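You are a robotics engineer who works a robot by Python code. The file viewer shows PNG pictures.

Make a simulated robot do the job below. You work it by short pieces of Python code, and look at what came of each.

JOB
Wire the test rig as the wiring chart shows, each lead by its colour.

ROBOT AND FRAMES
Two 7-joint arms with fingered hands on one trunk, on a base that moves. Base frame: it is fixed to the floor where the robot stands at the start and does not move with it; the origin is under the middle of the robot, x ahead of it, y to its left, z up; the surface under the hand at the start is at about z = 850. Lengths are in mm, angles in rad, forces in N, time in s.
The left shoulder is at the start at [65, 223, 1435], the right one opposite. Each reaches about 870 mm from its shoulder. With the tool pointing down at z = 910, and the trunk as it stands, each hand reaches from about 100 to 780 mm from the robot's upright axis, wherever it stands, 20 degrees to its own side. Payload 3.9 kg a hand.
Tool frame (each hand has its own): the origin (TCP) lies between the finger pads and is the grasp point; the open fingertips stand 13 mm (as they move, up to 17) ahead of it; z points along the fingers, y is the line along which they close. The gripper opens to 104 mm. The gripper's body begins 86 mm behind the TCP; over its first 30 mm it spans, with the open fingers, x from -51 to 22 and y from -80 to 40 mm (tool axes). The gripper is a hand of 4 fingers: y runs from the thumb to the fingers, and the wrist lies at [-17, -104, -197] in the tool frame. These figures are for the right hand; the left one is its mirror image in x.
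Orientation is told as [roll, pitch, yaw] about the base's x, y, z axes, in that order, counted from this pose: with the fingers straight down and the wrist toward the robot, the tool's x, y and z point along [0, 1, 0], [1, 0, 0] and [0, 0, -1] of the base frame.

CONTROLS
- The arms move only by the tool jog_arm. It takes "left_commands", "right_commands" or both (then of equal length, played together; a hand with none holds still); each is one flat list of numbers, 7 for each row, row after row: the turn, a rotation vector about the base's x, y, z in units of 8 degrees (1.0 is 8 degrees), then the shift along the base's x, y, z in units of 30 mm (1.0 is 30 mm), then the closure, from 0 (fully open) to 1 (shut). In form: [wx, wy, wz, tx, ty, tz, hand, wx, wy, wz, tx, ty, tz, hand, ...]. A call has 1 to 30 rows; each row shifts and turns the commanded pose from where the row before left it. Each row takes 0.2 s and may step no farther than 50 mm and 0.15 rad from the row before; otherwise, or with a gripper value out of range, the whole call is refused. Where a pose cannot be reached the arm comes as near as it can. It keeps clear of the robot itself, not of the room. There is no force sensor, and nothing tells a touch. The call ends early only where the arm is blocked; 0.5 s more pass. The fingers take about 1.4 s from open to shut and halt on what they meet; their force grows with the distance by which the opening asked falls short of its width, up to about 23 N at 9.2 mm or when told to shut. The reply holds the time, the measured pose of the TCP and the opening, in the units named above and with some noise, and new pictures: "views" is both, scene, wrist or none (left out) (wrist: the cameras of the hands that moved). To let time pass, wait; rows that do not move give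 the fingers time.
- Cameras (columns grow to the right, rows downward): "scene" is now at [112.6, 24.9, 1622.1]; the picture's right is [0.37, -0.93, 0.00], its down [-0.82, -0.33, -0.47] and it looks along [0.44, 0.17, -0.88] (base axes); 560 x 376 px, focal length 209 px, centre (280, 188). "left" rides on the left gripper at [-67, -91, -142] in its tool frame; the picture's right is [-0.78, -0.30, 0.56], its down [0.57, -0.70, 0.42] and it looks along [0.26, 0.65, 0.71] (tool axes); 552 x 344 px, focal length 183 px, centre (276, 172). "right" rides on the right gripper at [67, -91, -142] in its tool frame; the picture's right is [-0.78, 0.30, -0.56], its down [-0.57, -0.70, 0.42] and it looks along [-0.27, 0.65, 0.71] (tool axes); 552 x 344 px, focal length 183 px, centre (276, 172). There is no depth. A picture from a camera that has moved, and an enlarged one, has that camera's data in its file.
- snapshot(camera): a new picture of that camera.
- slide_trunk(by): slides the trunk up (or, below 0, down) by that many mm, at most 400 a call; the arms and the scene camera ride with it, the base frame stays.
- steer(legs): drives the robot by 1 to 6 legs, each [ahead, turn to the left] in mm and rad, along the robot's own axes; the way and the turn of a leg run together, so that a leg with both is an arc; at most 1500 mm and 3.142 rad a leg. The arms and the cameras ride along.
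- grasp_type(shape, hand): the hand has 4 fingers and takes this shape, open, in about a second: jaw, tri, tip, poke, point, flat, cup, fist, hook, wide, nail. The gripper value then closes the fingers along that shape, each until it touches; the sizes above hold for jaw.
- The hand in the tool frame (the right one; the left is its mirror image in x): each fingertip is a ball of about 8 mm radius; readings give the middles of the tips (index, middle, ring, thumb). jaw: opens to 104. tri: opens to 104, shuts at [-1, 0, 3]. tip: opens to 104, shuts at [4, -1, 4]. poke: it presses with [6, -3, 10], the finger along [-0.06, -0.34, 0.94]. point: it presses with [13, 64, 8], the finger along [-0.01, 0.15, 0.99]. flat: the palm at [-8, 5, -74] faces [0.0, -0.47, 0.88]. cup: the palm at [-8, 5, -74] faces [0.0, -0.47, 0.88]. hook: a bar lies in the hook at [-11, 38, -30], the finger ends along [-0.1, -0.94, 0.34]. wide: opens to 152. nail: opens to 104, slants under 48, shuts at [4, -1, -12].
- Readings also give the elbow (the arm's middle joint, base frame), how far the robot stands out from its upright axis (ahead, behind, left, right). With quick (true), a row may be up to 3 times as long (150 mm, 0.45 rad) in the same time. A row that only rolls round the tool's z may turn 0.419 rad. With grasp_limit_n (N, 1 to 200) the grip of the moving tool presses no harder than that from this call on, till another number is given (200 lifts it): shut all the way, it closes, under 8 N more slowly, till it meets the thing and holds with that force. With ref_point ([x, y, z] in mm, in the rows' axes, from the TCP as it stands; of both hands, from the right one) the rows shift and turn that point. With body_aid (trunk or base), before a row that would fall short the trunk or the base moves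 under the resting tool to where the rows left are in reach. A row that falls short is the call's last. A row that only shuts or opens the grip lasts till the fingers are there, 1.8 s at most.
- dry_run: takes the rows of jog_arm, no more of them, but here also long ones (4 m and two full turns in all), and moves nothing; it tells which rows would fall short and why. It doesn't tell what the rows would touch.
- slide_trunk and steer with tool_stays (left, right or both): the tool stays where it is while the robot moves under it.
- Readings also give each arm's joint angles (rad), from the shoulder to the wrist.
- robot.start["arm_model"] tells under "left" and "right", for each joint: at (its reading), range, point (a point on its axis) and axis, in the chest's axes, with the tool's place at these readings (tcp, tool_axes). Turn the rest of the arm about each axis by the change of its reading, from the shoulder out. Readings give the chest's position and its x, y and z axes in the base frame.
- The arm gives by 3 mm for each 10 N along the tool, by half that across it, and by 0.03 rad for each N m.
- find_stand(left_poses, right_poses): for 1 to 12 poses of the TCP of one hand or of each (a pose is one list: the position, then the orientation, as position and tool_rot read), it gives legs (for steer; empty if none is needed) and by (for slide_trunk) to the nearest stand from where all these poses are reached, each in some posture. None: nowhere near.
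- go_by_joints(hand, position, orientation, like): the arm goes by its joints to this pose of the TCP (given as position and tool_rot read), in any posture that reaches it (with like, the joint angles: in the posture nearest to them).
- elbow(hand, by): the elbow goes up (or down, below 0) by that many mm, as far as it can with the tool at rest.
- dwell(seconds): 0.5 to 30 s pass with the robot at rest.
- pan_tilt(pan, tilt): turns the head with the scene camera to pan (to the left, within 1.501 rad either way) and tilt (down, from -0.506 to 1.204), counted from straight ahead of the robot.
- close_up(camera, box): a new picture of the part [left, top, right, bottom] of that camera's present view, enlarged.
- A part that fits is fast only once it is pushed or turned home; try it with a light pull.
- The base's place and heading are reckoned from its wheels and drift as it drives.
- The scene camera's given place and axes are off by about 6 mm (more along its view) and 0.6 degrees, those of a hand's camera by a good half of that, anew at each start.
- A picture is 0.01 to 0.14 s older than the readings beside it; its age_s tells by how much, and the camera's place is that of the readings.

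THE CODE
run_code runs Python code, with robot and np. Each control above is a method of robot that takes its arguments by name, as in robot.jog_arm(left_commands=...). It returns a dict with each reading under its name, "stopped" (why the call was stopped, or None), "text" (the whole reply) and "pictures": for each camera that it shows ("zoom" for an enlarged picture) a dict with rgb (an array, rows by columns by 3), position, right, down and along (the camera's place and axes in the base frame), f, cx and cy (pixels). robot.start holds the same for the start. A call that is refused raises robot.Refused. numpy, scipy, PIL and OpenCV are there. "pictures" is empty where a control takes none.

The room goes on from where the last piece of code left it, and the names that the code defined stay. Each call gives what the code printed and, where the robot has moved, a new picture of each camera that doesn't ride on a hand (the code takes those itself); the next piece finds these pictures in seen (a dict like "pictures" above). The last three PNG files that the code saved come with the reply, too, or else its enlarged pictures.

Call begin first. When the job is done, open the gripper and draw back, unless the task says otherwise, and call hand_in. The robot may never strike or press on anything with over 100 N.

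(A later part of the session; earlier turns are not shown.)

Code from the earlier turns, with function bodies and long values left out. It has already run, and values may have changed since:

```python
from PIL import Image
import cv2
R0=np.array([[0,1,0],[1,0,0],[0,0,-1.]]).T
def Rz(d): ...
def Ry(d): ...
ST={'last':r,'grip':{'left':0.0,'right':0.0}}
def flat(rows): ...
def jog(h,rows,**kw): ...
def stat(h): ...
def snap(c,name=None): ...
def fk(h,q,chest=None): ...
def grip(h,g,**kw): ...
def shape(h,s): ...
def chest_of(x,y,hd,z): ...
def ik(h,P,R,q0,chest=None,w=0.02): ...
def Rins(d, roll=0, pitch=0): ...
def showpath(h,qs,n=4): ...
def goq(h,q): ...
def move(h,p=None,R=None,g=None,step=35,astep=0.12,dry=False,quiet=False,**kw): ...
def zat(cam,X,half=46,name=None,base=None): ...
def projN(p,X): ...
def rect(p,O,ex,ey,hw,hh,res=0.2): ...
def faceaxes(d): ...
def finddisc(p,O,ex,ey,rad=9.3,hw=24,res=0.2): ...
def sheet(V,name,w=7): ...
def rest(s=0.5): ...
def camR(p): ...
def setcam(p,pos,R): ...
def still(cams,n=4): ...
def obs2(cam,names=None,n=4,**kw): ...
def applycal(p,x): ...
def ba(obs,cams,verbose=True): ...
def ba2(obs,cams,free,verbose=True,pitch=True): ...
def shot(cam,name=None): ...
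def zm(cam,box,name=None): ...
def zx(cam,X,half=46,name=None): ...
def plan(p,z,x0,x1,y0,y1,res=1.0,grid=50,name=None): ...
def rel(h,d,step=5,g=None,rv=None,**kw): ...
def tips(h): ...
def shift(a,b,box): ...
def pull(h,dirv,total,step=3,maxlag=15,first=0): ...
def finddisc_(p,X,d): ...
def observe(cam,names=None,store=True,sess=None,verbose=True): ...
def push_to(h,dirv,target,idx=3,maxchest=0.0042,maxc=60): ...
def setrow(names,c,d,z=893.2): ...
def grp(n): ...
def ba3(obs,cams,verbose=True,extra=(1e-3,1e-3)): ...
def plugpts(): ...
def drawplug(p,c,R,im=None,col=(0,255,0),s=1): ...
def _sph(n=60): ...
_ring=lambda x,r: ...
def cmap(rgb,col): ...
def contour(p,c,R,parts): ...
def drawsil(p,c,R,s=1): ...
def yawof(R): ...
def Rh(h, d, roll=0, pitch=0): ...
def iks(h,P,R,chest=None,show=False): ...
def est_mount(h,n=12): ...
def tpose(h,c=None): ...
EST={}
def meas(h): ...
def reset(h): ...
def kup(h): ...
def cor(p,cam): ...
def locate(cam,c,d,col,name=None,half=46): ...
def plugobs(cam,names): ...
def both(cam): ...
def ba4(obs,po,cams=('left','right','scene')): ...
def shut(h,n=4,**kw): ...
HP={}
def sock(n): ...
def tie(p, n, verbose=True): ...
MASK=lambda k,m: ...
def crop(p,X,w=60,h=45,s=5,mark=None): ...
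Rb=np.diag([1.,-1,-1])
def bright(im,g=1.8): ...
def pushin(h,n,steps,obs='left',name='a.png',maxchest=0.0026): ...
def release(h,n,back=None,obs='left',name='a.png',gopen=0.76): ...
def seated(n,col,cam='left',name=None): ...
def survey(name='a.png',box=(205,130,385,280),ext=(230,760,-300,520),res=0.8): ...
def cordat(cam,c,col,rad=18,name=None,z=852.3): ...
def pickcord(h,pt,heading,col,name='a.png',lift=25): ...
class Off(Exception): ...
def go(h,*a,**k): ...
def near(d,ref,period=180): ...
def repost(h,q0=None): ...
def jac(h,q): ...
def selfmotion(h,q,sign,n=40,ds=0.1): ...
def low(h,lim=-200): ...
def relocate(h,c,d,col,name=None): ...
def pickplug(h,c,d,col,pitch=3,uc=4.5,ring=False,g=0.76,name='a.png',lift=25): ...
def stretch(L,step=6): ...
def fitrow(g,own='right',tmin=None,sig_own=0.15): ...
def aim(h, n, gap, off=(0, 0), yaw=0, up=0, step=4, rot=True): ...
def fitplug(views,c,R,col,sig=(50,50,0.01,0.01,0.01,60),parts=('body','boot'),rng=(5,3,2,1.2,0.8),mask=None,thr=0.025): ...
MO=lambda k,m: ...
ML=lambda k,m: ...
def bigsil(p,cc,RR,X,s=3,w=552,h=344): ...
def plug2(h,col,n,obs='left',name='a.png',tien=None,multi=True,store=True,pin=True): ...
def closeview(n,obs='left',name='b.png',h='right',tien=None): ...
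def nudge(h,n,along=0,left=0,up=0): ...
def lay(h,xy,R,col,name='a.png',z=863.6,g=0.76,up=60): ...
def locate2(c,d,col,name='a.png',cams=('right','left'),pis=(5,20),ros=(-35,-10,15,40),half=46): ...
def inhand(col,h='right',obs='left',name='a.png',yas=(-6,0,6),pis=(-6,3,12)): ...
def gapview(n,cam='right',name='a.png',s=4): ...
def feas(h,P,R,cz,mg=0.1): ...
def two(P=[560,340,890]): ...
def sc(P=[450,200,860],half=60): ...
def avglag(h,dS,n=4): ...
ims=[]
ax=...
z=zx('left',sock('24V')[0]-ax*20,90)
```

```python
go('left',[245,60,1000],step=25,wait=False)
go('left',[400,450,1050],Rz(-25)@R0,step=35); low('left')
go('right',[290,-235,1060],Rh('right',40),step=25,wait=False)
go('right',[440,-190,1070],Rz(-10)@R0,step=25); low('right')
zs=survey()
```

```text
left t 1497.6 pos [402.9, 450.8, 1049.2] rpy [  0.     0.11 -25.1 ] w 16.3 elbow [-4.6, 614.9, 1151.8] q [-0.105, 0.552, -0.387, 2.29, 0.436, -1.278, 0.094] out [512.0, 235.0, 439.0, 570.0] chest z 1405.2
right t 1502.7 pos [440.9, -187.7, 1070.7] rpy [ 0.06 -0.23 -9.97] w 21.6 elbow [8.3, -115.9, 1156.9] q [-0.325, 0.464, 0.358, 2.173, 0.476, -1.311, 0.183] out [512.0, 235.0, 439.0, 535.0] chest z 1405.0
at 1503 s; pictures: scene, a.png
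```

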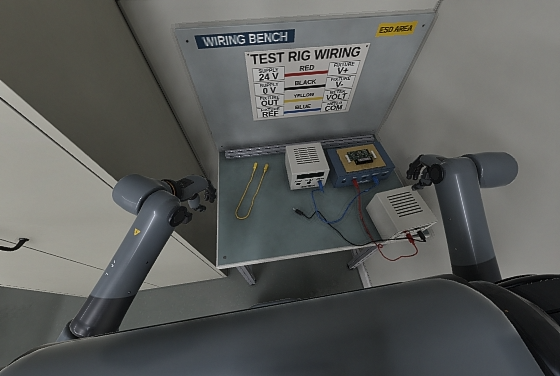

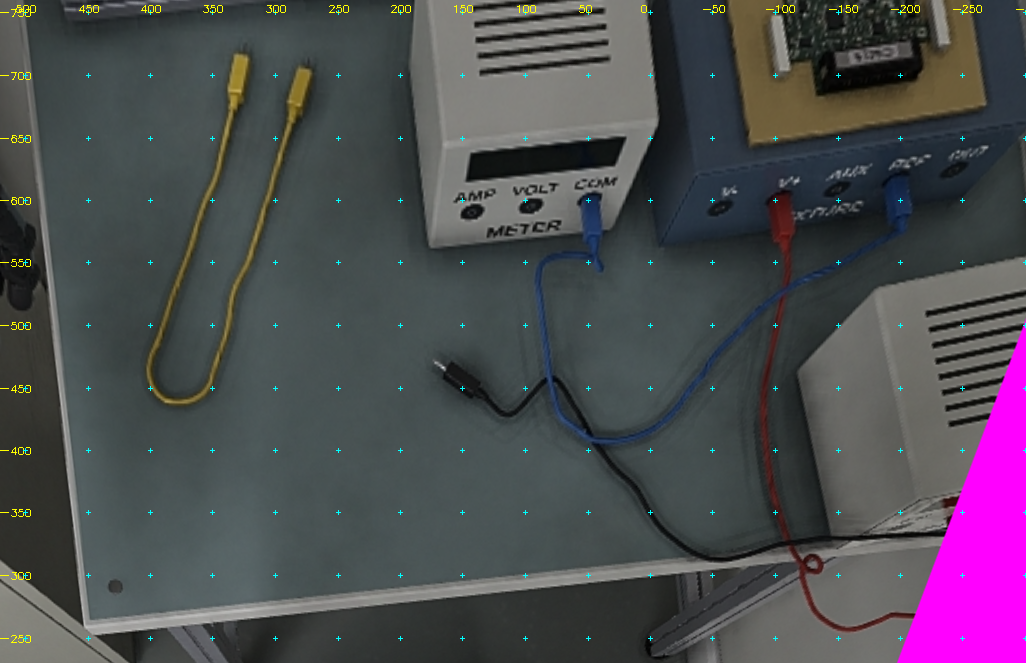

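```python
go('right',[450,50,1020],Rh('right',60),step=30,wait=False)
go('right',[452,147,925],Rh('right',57,0,3),step=20); low('right')
c,d,im=locate('right',(456,152),57,'black','b.png')
```

```text
black right [455.99 150.1  856.  ] 55.4 (57, 38)
at 1508 s; pictures: scene, b.png
```

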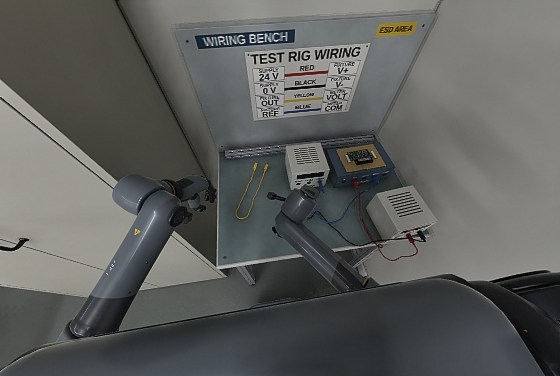

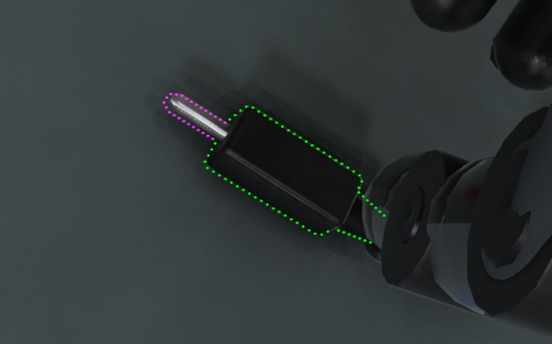

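```python
cc,RR=locate2(np.array([456,150,857.]),55,'black',pis=(0,8),ros=(-20,0,20))
```

```text
(171, 131) [456.41 149.31 854.1 ] [-4.48 -2.64 55.34]
(171, 130) [456.41 149.34 854.13] [-4.57 -2.56 55.28]
(171, 130) [456.4  149.35 854.15] [-4.67 -2.47 55.25]
(171, 130) [456.41 149.33 854.13] [-4.55 -2.56 55.31]
at 1508 s; pictures: a.png
```

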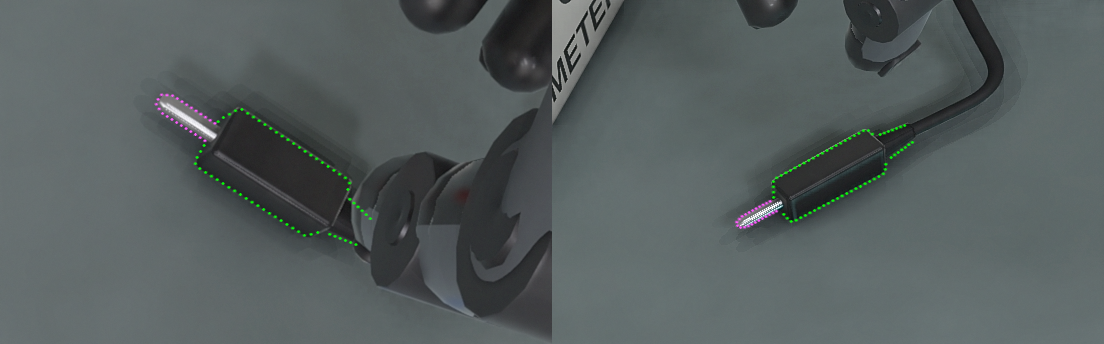

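```python
pickplug('right',np.array([456.1,150.1,856]),55.3,'black',pitch=3,uc=3.3,name='b.png',lift=15)
HP['right']=(np.array([3.8,-0.8,7.0]),Rb@Ry(3))
go('right',[400,175,880],Rh('right',70,0,3),step=6,astep=0.04,wait=False)
go('right',[365,180,880],Rh('right',80,0,3),step=6,astep=0.04); low('right')
z1=zx('left',[400,70,860],110); z2=zx('scene',[400,30,860],70)
sheet([bright(np.asarray(z1['rgb']),1.5),cv2.resize(bright(np.asarray(z2['rgb']),1.5),(552,344))],'a.png',2)
```

```text
grip 0.76 w 23.6 [[8.5, 19.2, 4.1], [-11.1, 20.0, 4.2], [-30.0, -7.6, -53.7], [-0.3, -20.5, 2.9]]
refit [454.33 150.07 856.  ] 53.2 (60, 46)
touch [ 0.08 -0.05  1.17]
  shut 1514.3 5.6 [[8.4, 8.5, 3.4], [-10.1, 10.1, 3.0], [-1.1, -13.0, 2.9]]
  shut 1515.0 4.4 [[8.4, 8.5, 3.4], [-10.9, 11.0, 4.0], [-1.1, -13.0, 2.9]]
  shut 1515.7 4.3 [[8.4, 8.5, 3.4], [-10.9, 11.0, 4.0], [-1.1, -13.0, 2.9]]
[[8.4, 8.5, 3.4], [-10.9, 11.0, 4.0], [-1.1, -13.0, 2.9]]
at 1522 s; pictures: scene, b.png, a.png
```

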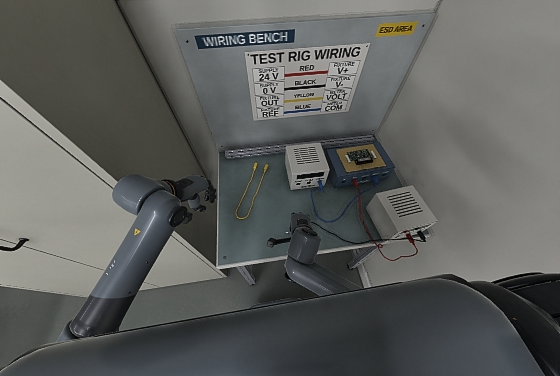

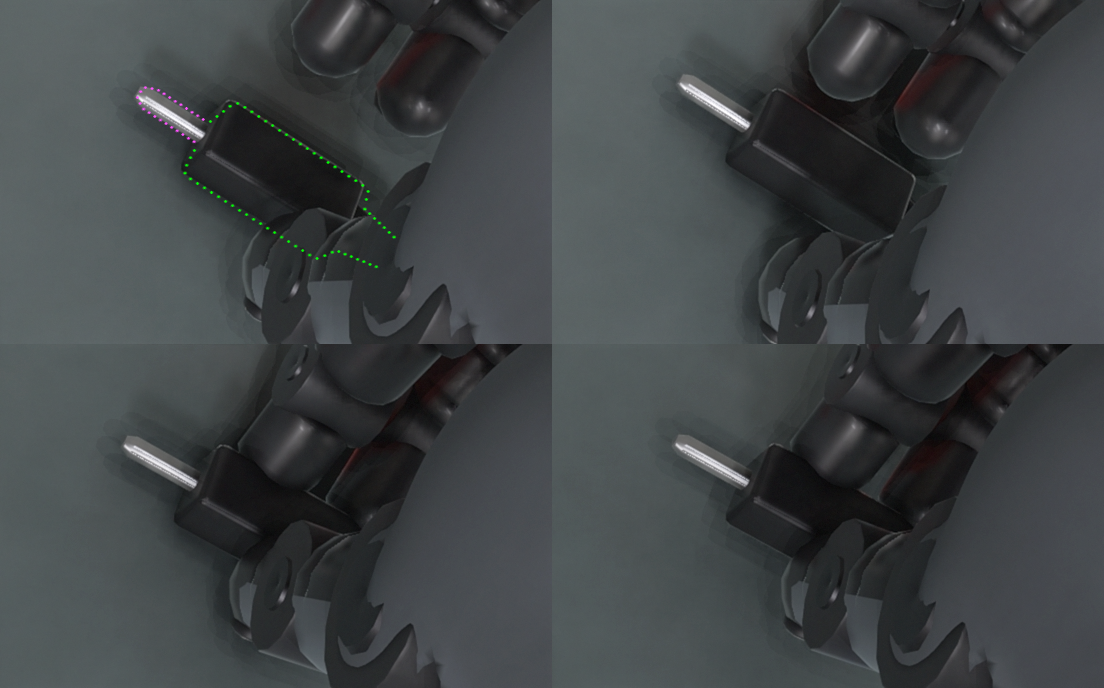

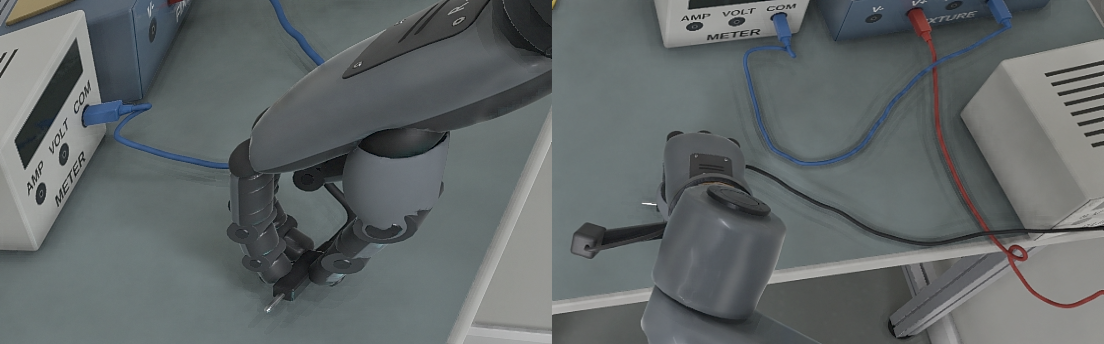

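```python
X,ax,dS=sock('V-'); Rq=Rh('right',dS,0,3)
go('right',[400,140,975],Rh('right',45,0,3),step=10,astep=0.06,wait=False)
go('right',[425,0,950],Rq,step=10,astep=0.06); low('right')
go('left',[490,340,1000],Rz(-45)@R0,step=25,wait=False)
go('left',[525,255,940],Rz(-45)@R0,step=20); low('left')
o1,V1=observe('right',['V-','AUX','OUT']); o2,V2=observe('left',['V-','AUX','OUT'])
fitrow('F')
X,ax,dS=sock('V-')
go('right',X-ax*55+[0,0,35],Rq,step=8,wait=False)
aim('right','V-',10,up=1); low('right')
cc,RR,zo,zl=plug2('right','black','V-'); print(ST['last']['right_fingertips'], meas('right')[0]-EST['right'][0])
```

```text
right V- [568.85 -41.62 891.59] d [-0.1   0.59 -0.8 ] r 9.04 sc 0.85 rms 0.05 True
   right AUX [ 583.07 -130.07  892.03] d [-0.16  1.   -0.36] r 9.01 sc 0.78 rms 0.10 True
   left V- [568.65 -40.38 892.92] d [-0.29  1.83  0.53] r 9.05 sc 0.85 rms 0.16 False
   left AUX [ 582.94 -129.29  892.71] d [-0.29  1.78  0.32] r 9.09 sc 0.79 rms 0.19 False
row F [ 583.16 -130.26  891.87    9.23] change [-0.07  0.81 -0.52  0.1 ] other cam offset [0. 0. 0.] cost 0.1
 hand vs socket rpy [-0.1  -4.    0.01]
 tie V- shift [-0.44 -0.08 -0.24] r 9.07 sc 0.78 rms 0.12
   (97, 88) c [ 2.91 -1.51  7.83] tip-socket [-10.76   3.21  -1.65] rpy [10.12  0.28  5.05]
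   (97, 88) c [ 2.88 -1.57  7.78] tip-socket [-10.78   3.16  -1.67] rpy [10.01  0.42  4.82]
   (97, 87) c [ 2.9  -1.54  7.82] tip-socket [-10.76   3.15  -1.69] rpy [10.03  0.4   4.86]
[[6.8, 9.0, 4.1], [-10.9, 11.0, 4.0], [-30.3, -4.9, -64.1], [-0.7, -13.0, 2.7]] [ 0.17 -0.03 -0.12]
at 1539 s; pictures: scene, a.png
```

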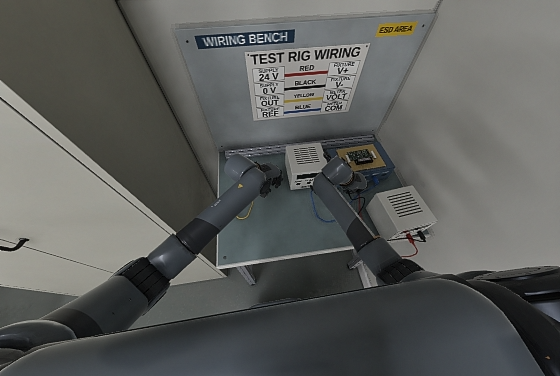

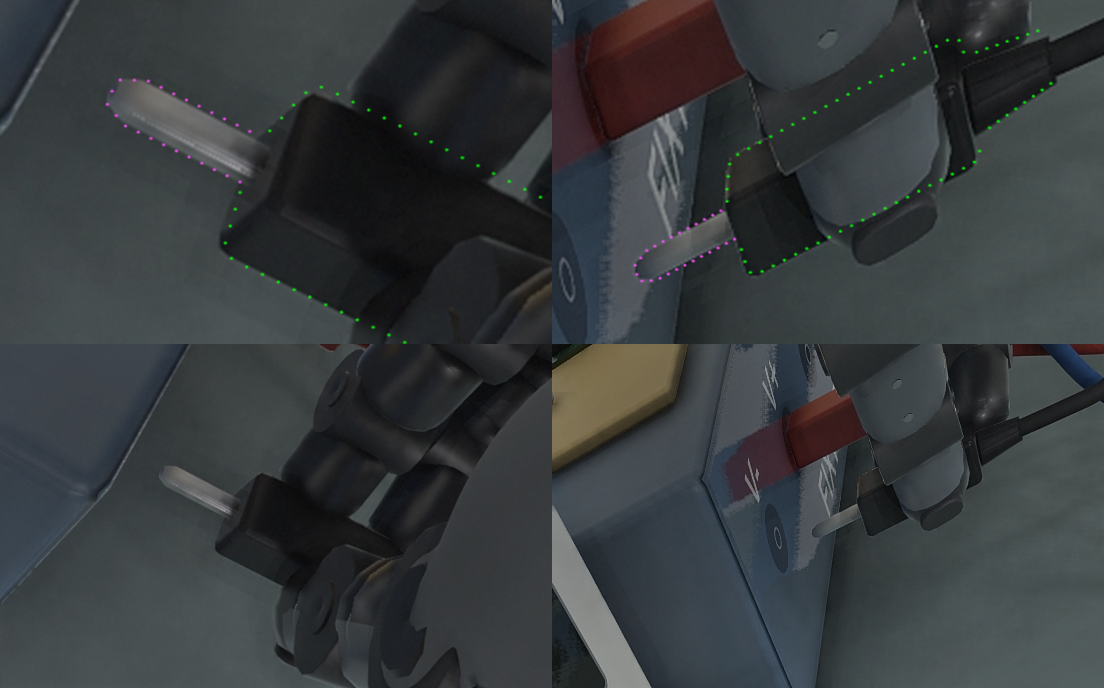

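```python
aim('right','V-',6,yaw=1,up=1,step=2)
cc,RR,zo,zl=plug2('right','black','V-',multi=False)
aim('right','V-',2.5,up=1,step=2,rot=False)
closeview('V-'); print(ST['last']['right_fingertips'], meas('right')[0]-EST['right'][0])
```

```text
hand vs socket rpy [ 0.22 -5.41 -3.93]
 tie V- shift [-0.43 -0.05 -0.28] r 9.07 sc 0.76 rms 0.19
   (96, 82) c [ 2.89 -1.15  8.71] tip-socket [-6.01 -0.55 -0.92] rpy [ 6.98 -0.74  0.46]
 hand vs socket rpy [ 0.07 -5.37 -3.89]
 tie V- shift [-0.48 -0.1  -0.24] r 9.08 sc 0.73 rms 0.26
[[6.8, 9.0, 4.1], [-10.9, 11.0, 4.0], [-30.3, -4.9, -64.1], [-0.7, -13.0, 2.7]] [0.35 0.38 0.59]
at 1541 s; pictures: scene, a.png, b.png
```

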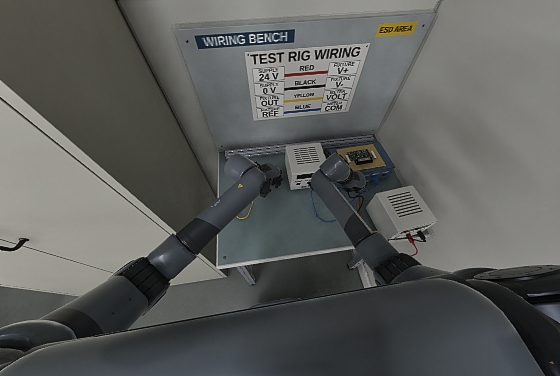

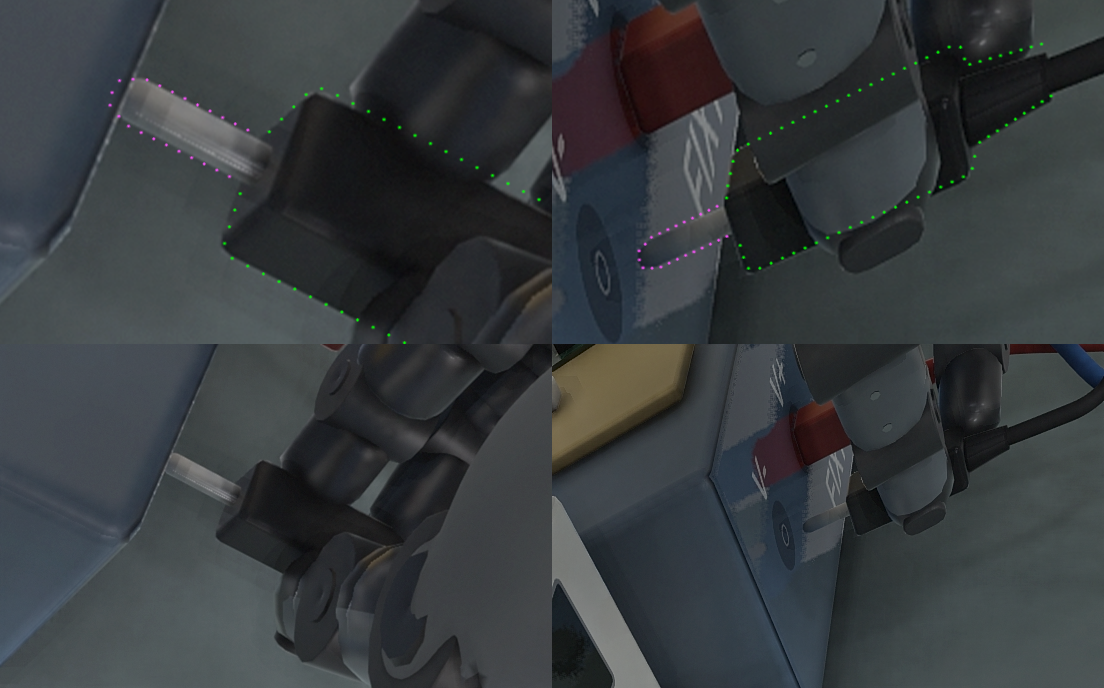

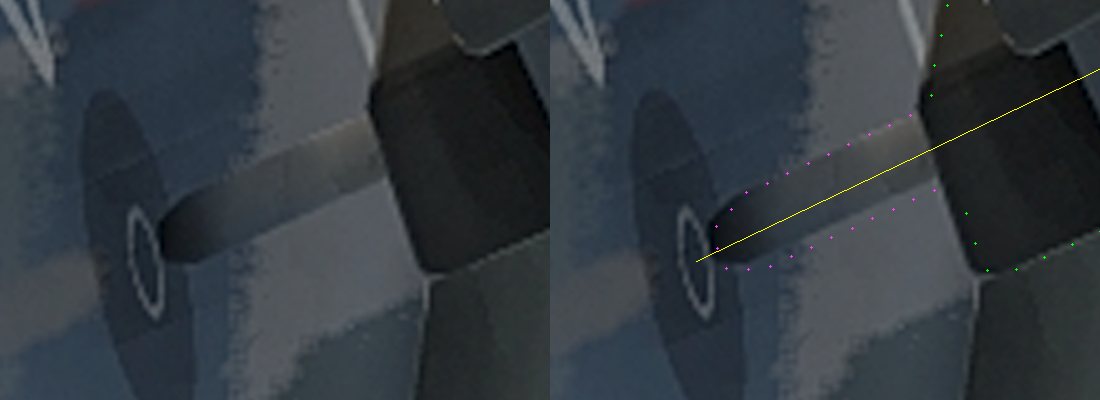

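```python
nudge('right','V-',0,0,-0.2)
pushin('right','V-',[2,2,2,2,2,2,1],maxchest=0.0016)
```

```text
cmd depth -0.3 lag [ 0.78 -1.1  -0.78] rot [-0.05  0.01  0.03] chest -0.0002 [[6.8, 9.0], [-10.9, 11.0], [0.2, -13.0]]
cmd depth 1.7 lag [-0.55 -0.49  0.45] rot [-0.    0.01  0.03] chest -0.0001 [[6.8, 9.0], [-10.9, 11.0], [0.2, -13.0]]
cmd depth 3.7 lag [-1.04 -0.92  0.02] rot [-0.02  0.06  0.03] chest 0.0002 [[6.8, 9.0], [-10.9, 11.0], [0.2, -13.0]]
cmd depth 5.7 lag [-0.59 -0.98 -0.73] rot [-0.12  0.06 -0.04] chest 0.0006 [[6.9, 7.7], [-10.9, 11.0], [-1.2, -12.9]]
cmd depth 7.7 lag [-0.11 -1.34 -0.68] rot [-0.18  0.08 -0.04] chest 0.0003 [[6.9, 7.7], [-10.9, 11.0], [-1.2, -12.9]]
cmd depth 9.7 lag [-1.65 -0.63 -0.25] rot [-0.11  0.14 -0.03] chest 0.0008 [[6.9, 7.7], [-10.9, 11.0], [0.0, -12.7]]
cmd depth 10.7 lag [-2.24 -0.27 -0.1 ] rot [-0.16  0.22 -0.07] chest 0.0009 [[6.3, 9.2], [-10.9, 11.0], [0.0, -12.7]]
at 1551 s; pictures: scene, a.png
```

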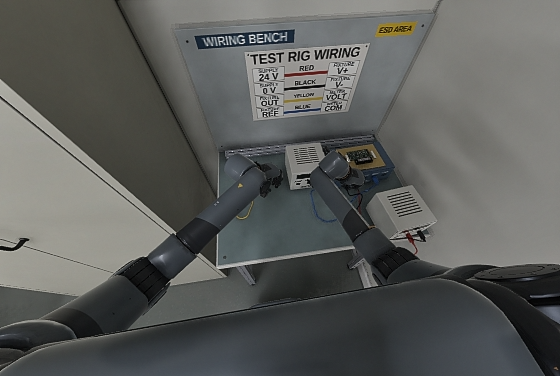

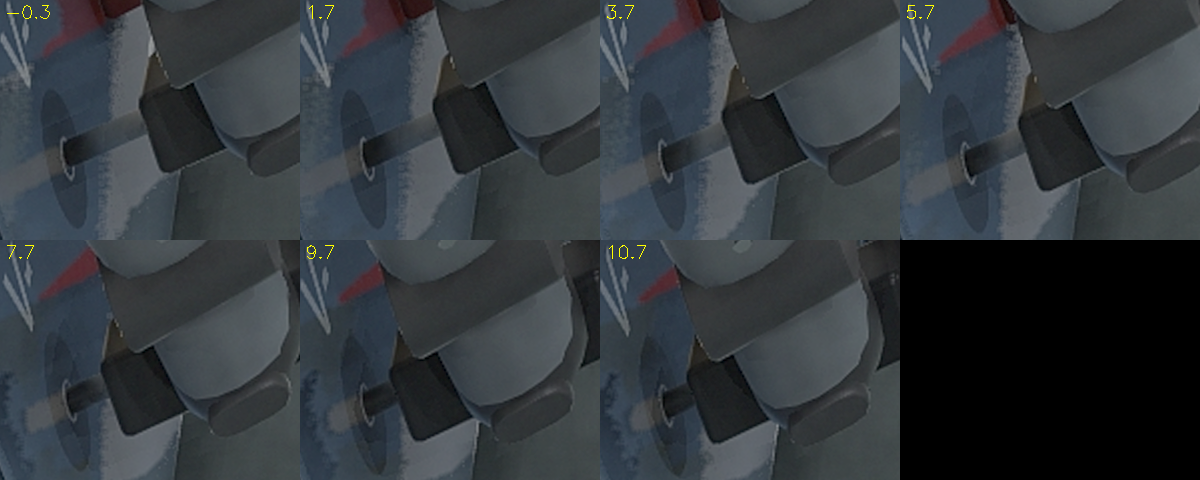

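```python
pushin('right','V-',[2,2,1.5,1.2,1.0],maxchest=0.0022)
```

```text
cmd depth 12.7 lag [-4.11 -1.57  0.44] rot [-0.23  0.27 -0.06] chest 0.0012 [[7.4, 8.0], [-10.9, 11.0], [-1.0, -13.4]]
cmd depth 14.7 lag [-5.12 -2.46 -0.87] rot [-0.23  0.41 -0.13] chest 0.0017 [[7.4, 8.0], [-10.9, 11.0], [-1.0, -13.4]]
cmd depth 16.2 lag [-6.32 -2.5  -0.5 ] rot [-0.22  0.48 -0.12] chest 0.0019 [[7.4, 8.0], [-10.9, 11.0], [-1.0, -13.4]]
cmd depth 17.4 lag [-3.77 -0.68  0.08] rot [-0.19  0.33 -0.13] chest 0.0012 [[7.4, 8.0], [-10.9, 11.0], [-0.2, -13.3]]
cmd depth 18.4 lag [-4.2  -1.45 -0.59] rot [ 0.07  0.23 -0.16] chest 0.0017 [[7.4, 8.0], [-10.9, 11.0], [-0.2, -13.3]]
at 1558 s; pictures: scene, a.png
```

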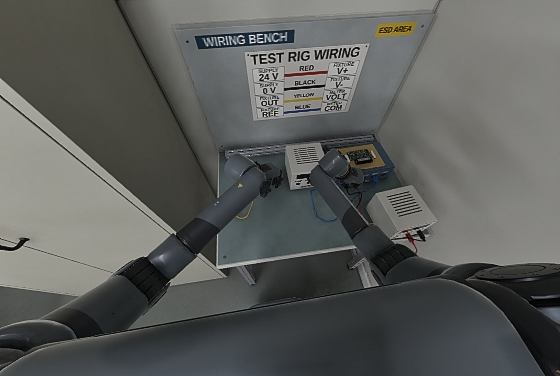

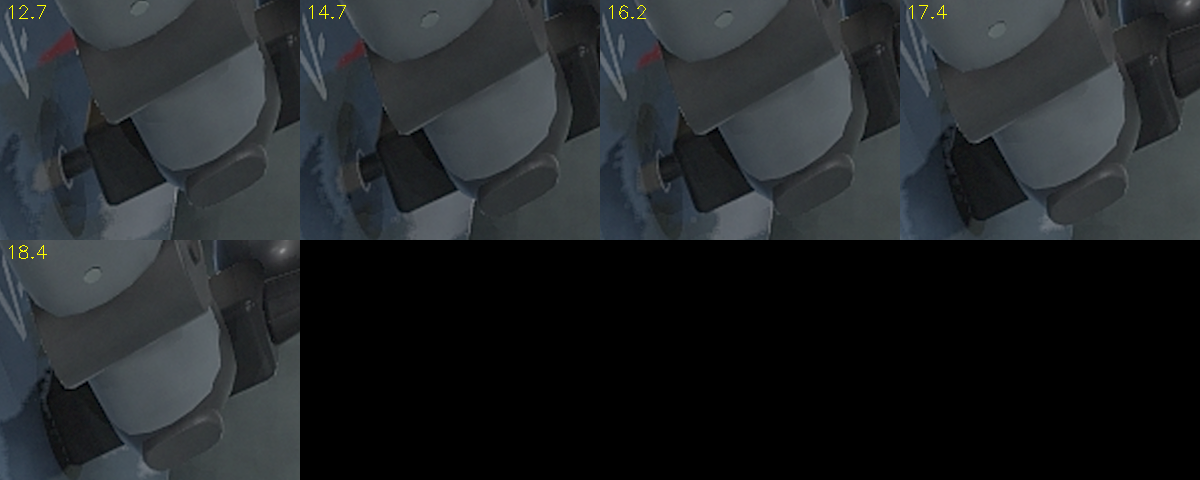

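```python
pushin('right','V-',[1.0],name='c.png')
release('right','V-',back=5.4,gopen=0.79)
go('right',X-ax*74+[0,0,90],Rh('right',dS+4,0,0),step=15); gapview('V-',name='b.png',s=3)
go('left',[480,330,1000],step=25,wait=False); go('left',[400,460,1050],Rz(-25)@R0,step=30); low('left')
go('right',[440,-190,1070],Rz(-10)@R0,step=25); low('right')
zs=survey('c.png')
```

```text
cmd depth 19.4 lag [-5.2  -1.46 -0.58] rot [ 0.06  0.24 -0.15] chest 0.0018 [[7.4, 8.0], [-10.9, 11.0], [-0.2, -13.3]]
unloaded chest 0.0005 [ 0.18 -1.16 -0.46]
pull chest 0.0001 [ 0.94 -0.57 -0.29]
grip 0.79 w 23.2 [[9.0, 19.5, 4.4], [-11.1, 19.2, 3.7], [-30.1, -7.2, -54.9], [0.0, -20.5, 2.6]]
view off face deg 2.816083145992435 dist 254.97918554998046
right t 1577.3 pos [439.2, -189.5, 1069.0] rpy [  0.     0.06 -10.14] w 23.0 elbow [12.2, -112.2, 1154.8] q [-0.314, 0.45, 0.365, 2.168, 0.469, -1.323, 0.171] out [512.0, 235.0, 469.0, 537.0] chest z 1404.7
at 1577 s; pictures: scene, a.png, b.png, c.png
```

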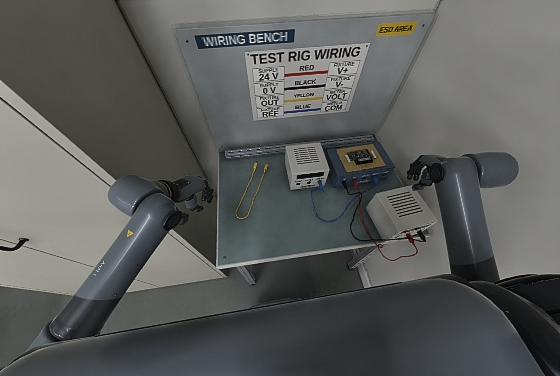

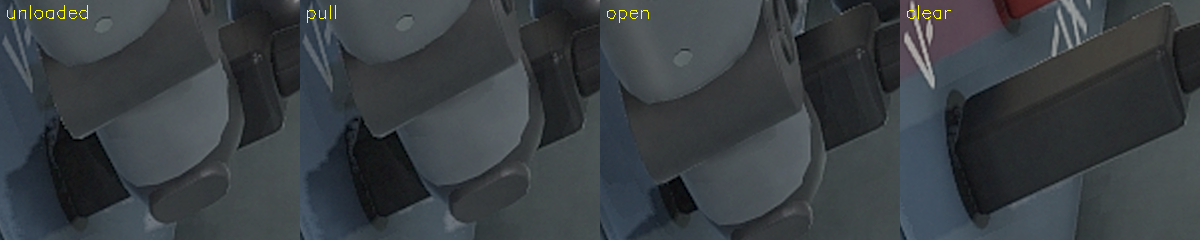

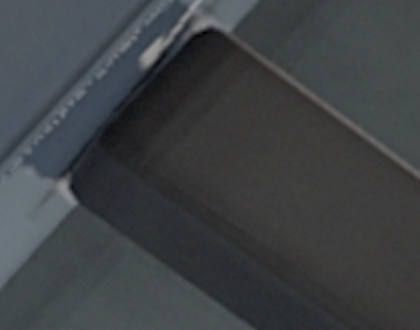

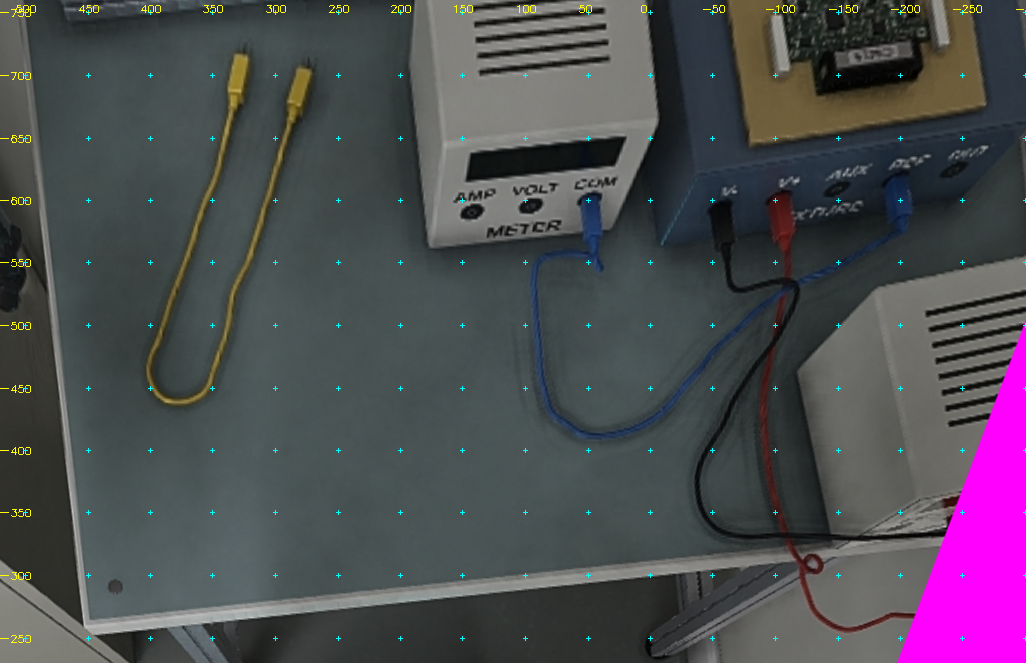

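```python
for P in ([575,312],[550,320],[530,328]): iks('right',P+[862],Rh('right',160),show=True)
iks('right',[365,175,867],Rh('right',205),show=True)
go('left',[300,540,1000],Rz(-50)@R0,step=30); low('left')
grip('right',0.78)
go('right',[450,100,1050],Rh('right',125),step=30,wait=False)
go('right',[520,310,940],Rh('right',158),step=20); low('right'); stat('right')
pt,dc=cordat('right',(530,329),'yellow',name='a.png'); dc=near(dc,158); print(dc)
```

```text
right [575 312 862] (array([ 0.63,  0.02, -0.47,  0.84,  0.8 , -0.87, -0.83]), 'mg 0.43', 'elbow', array([ 254.,   77., 1183.]))
right [550 320 862] (array([ 0.53,  0.05, -0.54,  1.  ,  0.75, -0.88, -0.73]), 'mg 0.46', 'elbow', array([ 233.,   62., 1166.]))
right [530 328 862] (array([ 0.47,  0.08, -0.6 ,  1.1 ,  0.71, -0.88, -0.65]), 'mg 0.48', 'elbow', array([ 219.,   54., 1157.]))
right [365 175 867] (array([-0.01,  0.23, -0.36,  1.69,  0.85, -1.56, -1.52]), 'mg 0.44', 'elbow', array([  96.,  -23., 1120.]))
left t 1581.0 pos [302.3, 539.7, 999.2] rpy [ -0.4    0.11 -50.02] w 16.3 elbow [-98.8, 573.3, 1154.4] q [-0.422, 0.415, 0.042, 2.3, 0.916, -1.41, -0.813] out [474.0, 235.0, 404.0, 537.0] chest z 1405.2
grip 0.78 w 23.3 [[8.3, 18.9, 4.9], [-11.1, 19.2, 3.7], [-30.0, -7.1, -54.7], [-0.5, -20.3, 2.8]]
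right t 1587.4 pos [520.3, 311.9, 939.5] rpy [ 0.29  0.11 67.9 ] w 23.4 elbow [208.7, 6.5, 1152.1] q [0.403, 0.222, -0.627, 1.471, 0.677, -1.059, -0.431] out [614.0, 235.0, 404.0, 334.0] chest z 1405.1
cord [531.23 332.37] 159.9 width 4.515625
159.94326464693088
at 1587 s; pictures: scene, a.png
```

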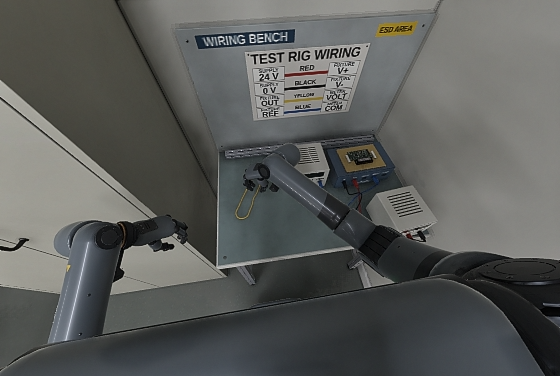

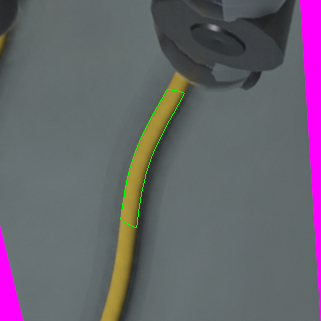

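```python
go('right',[570,313,925],Rh('right',160),step=15)
pt,dc=cordat('right',(572,315),'yellow',name='c.png'); dc=near(dc,160); print(dc)
assert abs(dc-160)<12 and np.linalg.norm(pt-[572,315])<8
pickcord('right',pt,dc,'yellow','b.png',lift=5)
go('right',[480,270,868],Rh('right',190),step=6,astep=0.03,wait=False)
go('right',[385,190,868],Rh('right',208),step=6,astep=0.03); stat('right')
z1=zx('left',[460,280,860],120); z2=zx('scene',[480,280,860],80)
sheet([bright(np.asarray(z1['rgb']),1.4),cv2.resize(bright(np.asarray(z2['rgb']),1.4),(552,344))],'a.png',2)
```

```text
cord [572.17 315.55] 163.2 width 4.284722222222222
163.21682475855337
[572.33 315.11 863.15]
  shut 1595.2 0.0 [[6.9, 0.8, 4.2], [-10.5, 1.2, 4.0], [-0.3, -9.4, 4.8]]
  shut 1596.3 0.0 [[7.5, -1.5, 2.7], [-11.8, -1.3, 3.3], [-2.5, -4.2, 3.5]]
  shut 1597.1 0.0 [[7.5, -1.5, 2.7], [-11.8, -1.3, 3.3], [-2.5, -4.2, 3.5]]
[[7.5, -1.5, 2.7], [-11.8, -1.3, 3.3], [-29.8, -4.6, -64.1], [-1.8, -3.2, 3.1]]
right t 1607.8 pos [383.9, 190.6, 868.7] rpy [  0.46   0.23 118.03] w 0.0 elbow [189.8, -101.9, 1174.7] q [0.297, 0.611, -0.791, 1.646, 1.276, -1.234, -1.339] out [515.0, 235.0, 404.0, 446.0] chest z 1405.0
at 1608 s; pictures: scene, c.png, b.png, a.png
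```

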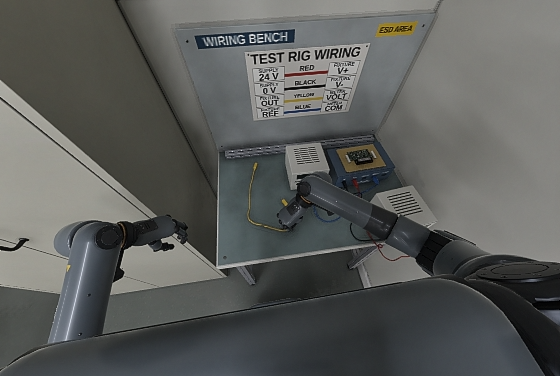

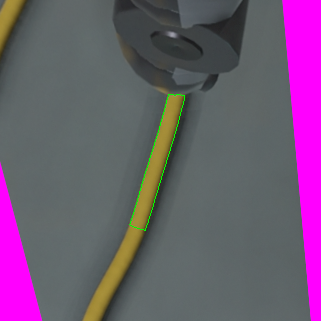

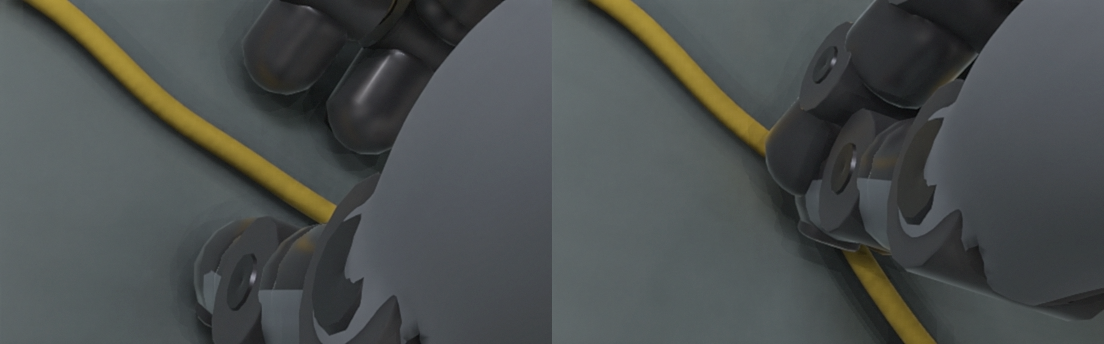

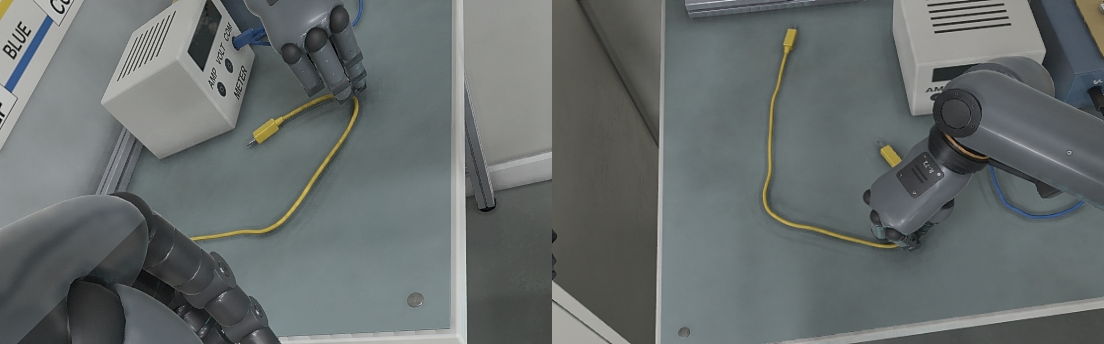

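```python
go('right',[385,190,864],step=3,update=False); grip('right',0.78)
go('right',[385,190,882],step=4,update=False); go('right',[420,230,945],Rh('right',185),step=15); low('right')
for P in ([590,360],[570,365]): iks('right',P+[862],Rh('right',170),show=True)
go('right',[565,362,925],Rh('right',172),step=20); stat('right')
zs=zx('left',[570,365,852],60)
pt,dc=cordat('right',(568,366),'yellow',name='a.png'); dc=near(dc,170); print(dc)
```

```text
grip 0.78 w 23.0 [[8.2, 18.0, 3.6], [-10.8, 21.0, 3.3], [-30.2, -7.2, -53.7], [-0.4, -19.8, 3.4]]
right [590 360 862] none
right [570 365 862] (array([ 0.99, -0.04, -1.  ,  0.36,  1.58, -0.71, -1.11]), 'mg 0.33', 'elbow', array([ 301.,  135., 1254.]))
right t 1617.8 pos [566.7, 362.3, 924.3] rpy [ 0.17  0.17 82.39] w 22.7 elbow [287.0, 67.2, 1211.2] q [0.773, 0.129, -0.75, 0.953, 1.075, -0.958, -0.794] out [661.0, 235.0, 404.0, 291.0] chest z 1405.0
cord [569.76 355.53] -170.5 width 2.7586805555555554
189.5269514703403
at 1618 s; pictures: scene, a.png
```

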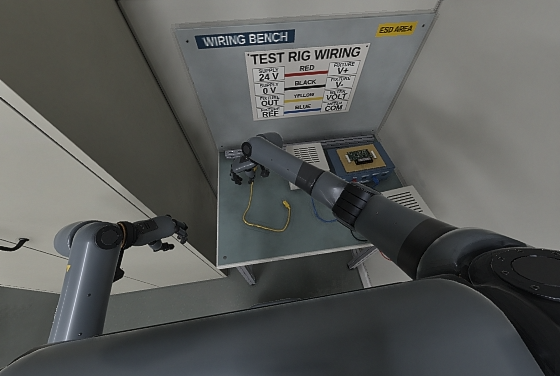

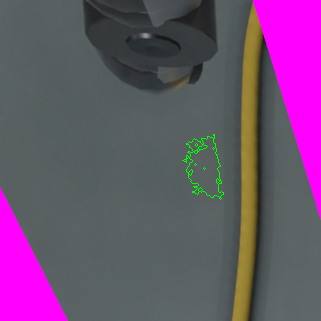

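```python
go('right',[548,346,925],Rh('right',174),step=15)
pt,dc=cordat('right',(550,345),'yellow',name='c.png'); dc=near(dc,175); print(dc)
assert abs(dc-175)<10 and np.linalg.norm(pt-[550,345])<6
q=iks('right',[pt[0],pt[1],862],Rh('right',dc),show=True); assert q is not None and q[3]>0.45
pickcord('right',pt,dc,'yellow','b.png',lift=5)
go('right',[450,360,868],Rh('right',178),step=6,astep=0.03,wait=False)
go('right',[345,345,868],Rh('right',190),step=6,astep=0.03); stat('right')
go('right',[345,345,864],step=3,update=False); grip('right',0.78)
go('right',[345,345,882],step=4,update=False); go('right',[380,300,960],Rh('right',160),step=15)
go('right',[440,-150,1070],Rz(-10)@R0,step=30); low('right')
zs=survey()
```

```text
cord [549.97 344.35] 177.2 width 4.362847222222222
177.2148485356572
right [550. 344. 862.] (array([ 0.76,  0.02, -0.64,  0.69,  1.11, -0.92, -1.11]), 'mg 0.42', 'elbow', array([ 278.,   93., 1209.]))
[550.08 343.26 863.62]
  shut 1625.3 0.1 [[6.7, 2.5, 4.1], [-11.4, 2.5, 4.7], [-0.3, -9.7, 4.0]]
  shut 1626.4 0.1 [[7.1, 0.3, 3.2], [-10.7, -1.1, 3.1], [-1.7, -4.7, 2.7]]
  shut 1627.1 0.1 [[7.1, 0.3, 3.2], [-10.7, -1.1, 3.1], [-1.9, -3.0, 2.9]]
  shut 1627.8 0.1 [[7.1, 0.3, 3.2], [-10.7, -1.1, 3.1], [-1.9, -3.0, 2.9]]
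[[7.1, 0.3, 3.2], [-10.7, -1.1, 3.1], [-29.6, -3.9, -64.0], [-2.2, -3.5, 3.0]]
right t 1637.6 pos [344.7, 344.5, 868.0] rpy [  0.11  -0.06 100.27] w 0.1 elbow [173.7, -32.9, 1142.0] q [0.293, 0.354, -0.99, 1.639, 0.867, -0.99, -0.763] out [457.0, 235.0, 404.0, 368.0] chest z 1405.1
grip 0.78 w 23.6 [[9.3, 20.0, 4.7], [-10.9, 18.1, 4.1], [-30.0, -7.1, -54.1], [-0.1, -19.9, 2.6]]
at 1648 s; pictures: scene, c.png, b.png, a.png
```

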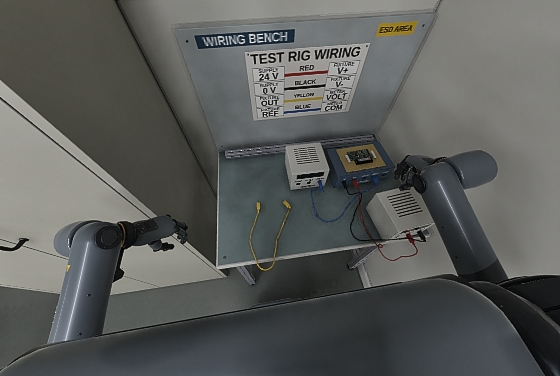

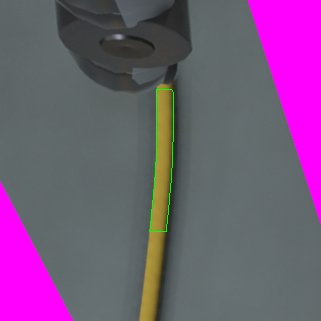

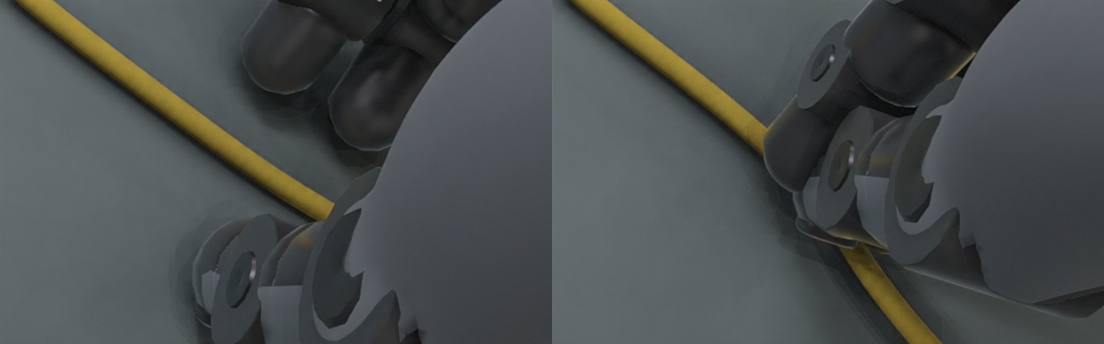

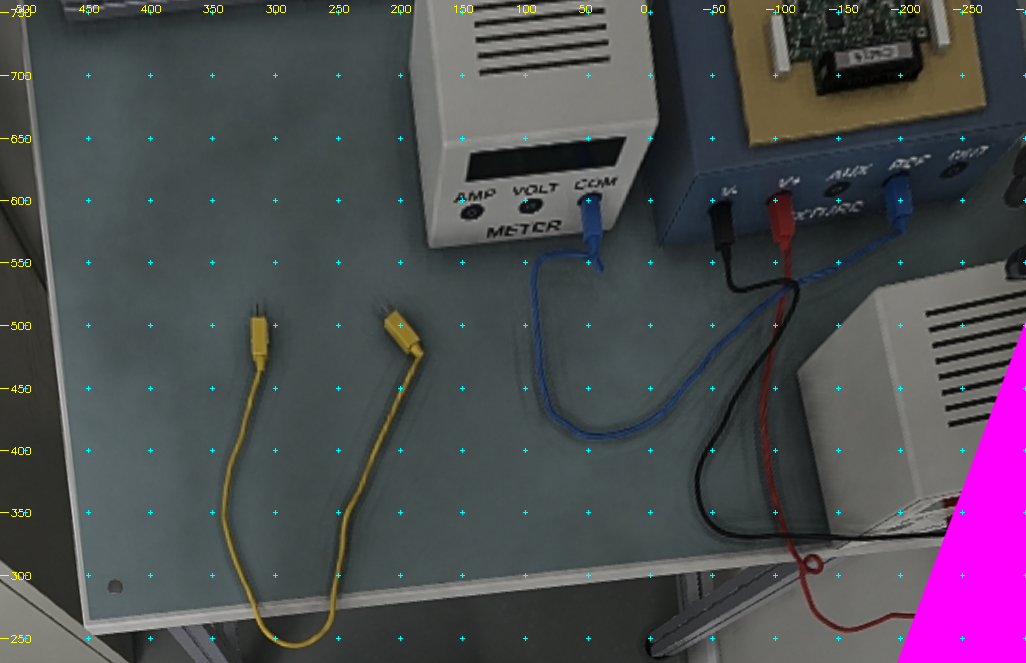

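```python
grip('right',0.76)
go('right',[470,80,1030],Rh('right',55),step=30,wait=False)
go('right',[492,196,925],Rh('right',42,0,3),step=20); low('right')
c,d,im=locate('right',(495,199),42,'yellow','b.png')
assert abs(d-42)<8
pickplug('right',c,d,'yellow',pitch=3,uc=4.0)
HP['right']=(np.array([4.2,-1.0,7.0]),Rb@Ry(3))
```

```text
grip 0.76 w 24.9 [[9.3, 20.0, 4.7], [-10.8, 20.4, 3.9], [-30.0, -7.1, -54.1], [-0.4, -21.1, 2.8]]
yellow right [494.25 198.78 856.  ] 39.4 (52, 47)
grip 0.76 w 25.2 [[9.3, 20.0, 4.7], [-10.8, 20.4, 3.9], [-30.0, -7.1, -54.1], [-0.4, -21.1, 2.8]]
refit [494.51 198.88 856.  ] 39.8 (63, 55)
touch [0.07 0.82 0.18]
  shut 1659.1 8.3 [[7.9, 10.3, 3.6], [-10.7, 10.6, 3.4], [-0.7, -13.2, 1.6]]
  shut 1660.0 6.9 [[7.9, 10.3, 3.6], [-11.0, 10.7, 2.8], [0.2, -11.8, 1.6]]
  shut 1660.7 6.9 [[7.9, 10.3, 3.6], [-11.0, 10.7, 2.8], [0.2, -11.8, 1.6]]
[[7.9, 10.3, 3.6], [-11.0, 10.7, 2.8], [-0.1, -12.1, 2.4]]
at 1663 s; pictures: scene, b.png, a.png
```

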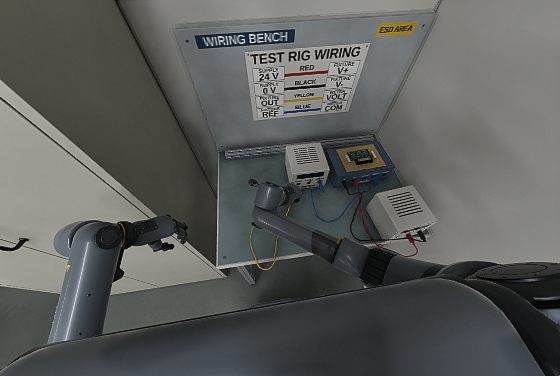

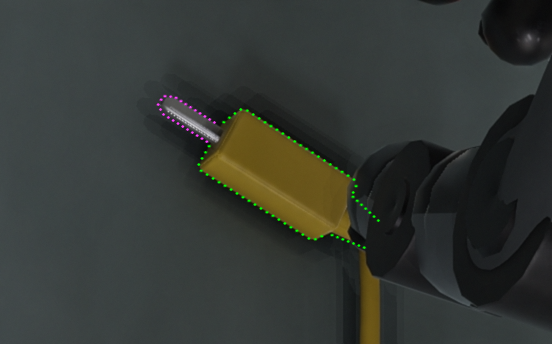

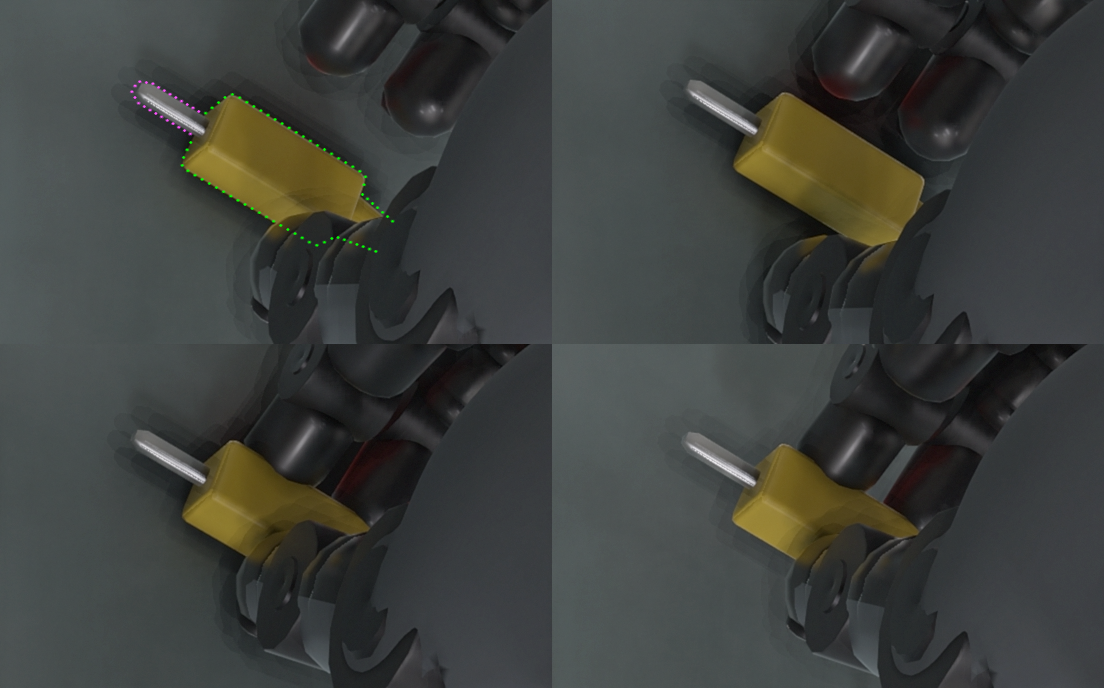

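```python
X,ax,dS=sock('OUT'); Rq=Rh('right',dS,0,3)
go('right',[460,150,960],Rh('right',35,0,3),step=10,astep=0.06,wait=False)
go('right',[410,-40,1000],Rq,step=10,astep=0.06); low('right')
o1,V1=observe('right',['AUX','OUT']); 
go('right',[400,-110,1000],Rq,step=10); o1,V2=observe('right',['AUX','OUT'])
z1=zx('scene',[430,100,860],100)
sheet(V1+V2,'b.png',4); Image.fromarray(bright(np.asarray(z1['rgb']),1.4)).save('a.png')
```

```text
right AUX [ 582.91 -128.76  894.64] d [-0.24  1.5   2.78] r 8.96 sc 0.83 rms 0.07 True
   right OUT [ 597.27 -217.13  894.5 ] d [-0.32  1.97  2.63] r 8.93 sc 0.78 rms 0.12 True
   right AUX [ 583.31 -131.2   891.97] d [ 0.15 -0.94  0.1 ] r 9.04 sc 0.87 rms 0.05 True
   right OUT [ 597.75 -220.11  891.84] d [ 0.16 -1.01 -0.02] r 9.01 sc 0.84 rms 0.07 True
at 1672 s; pictures: scene, b.png, a.png
```

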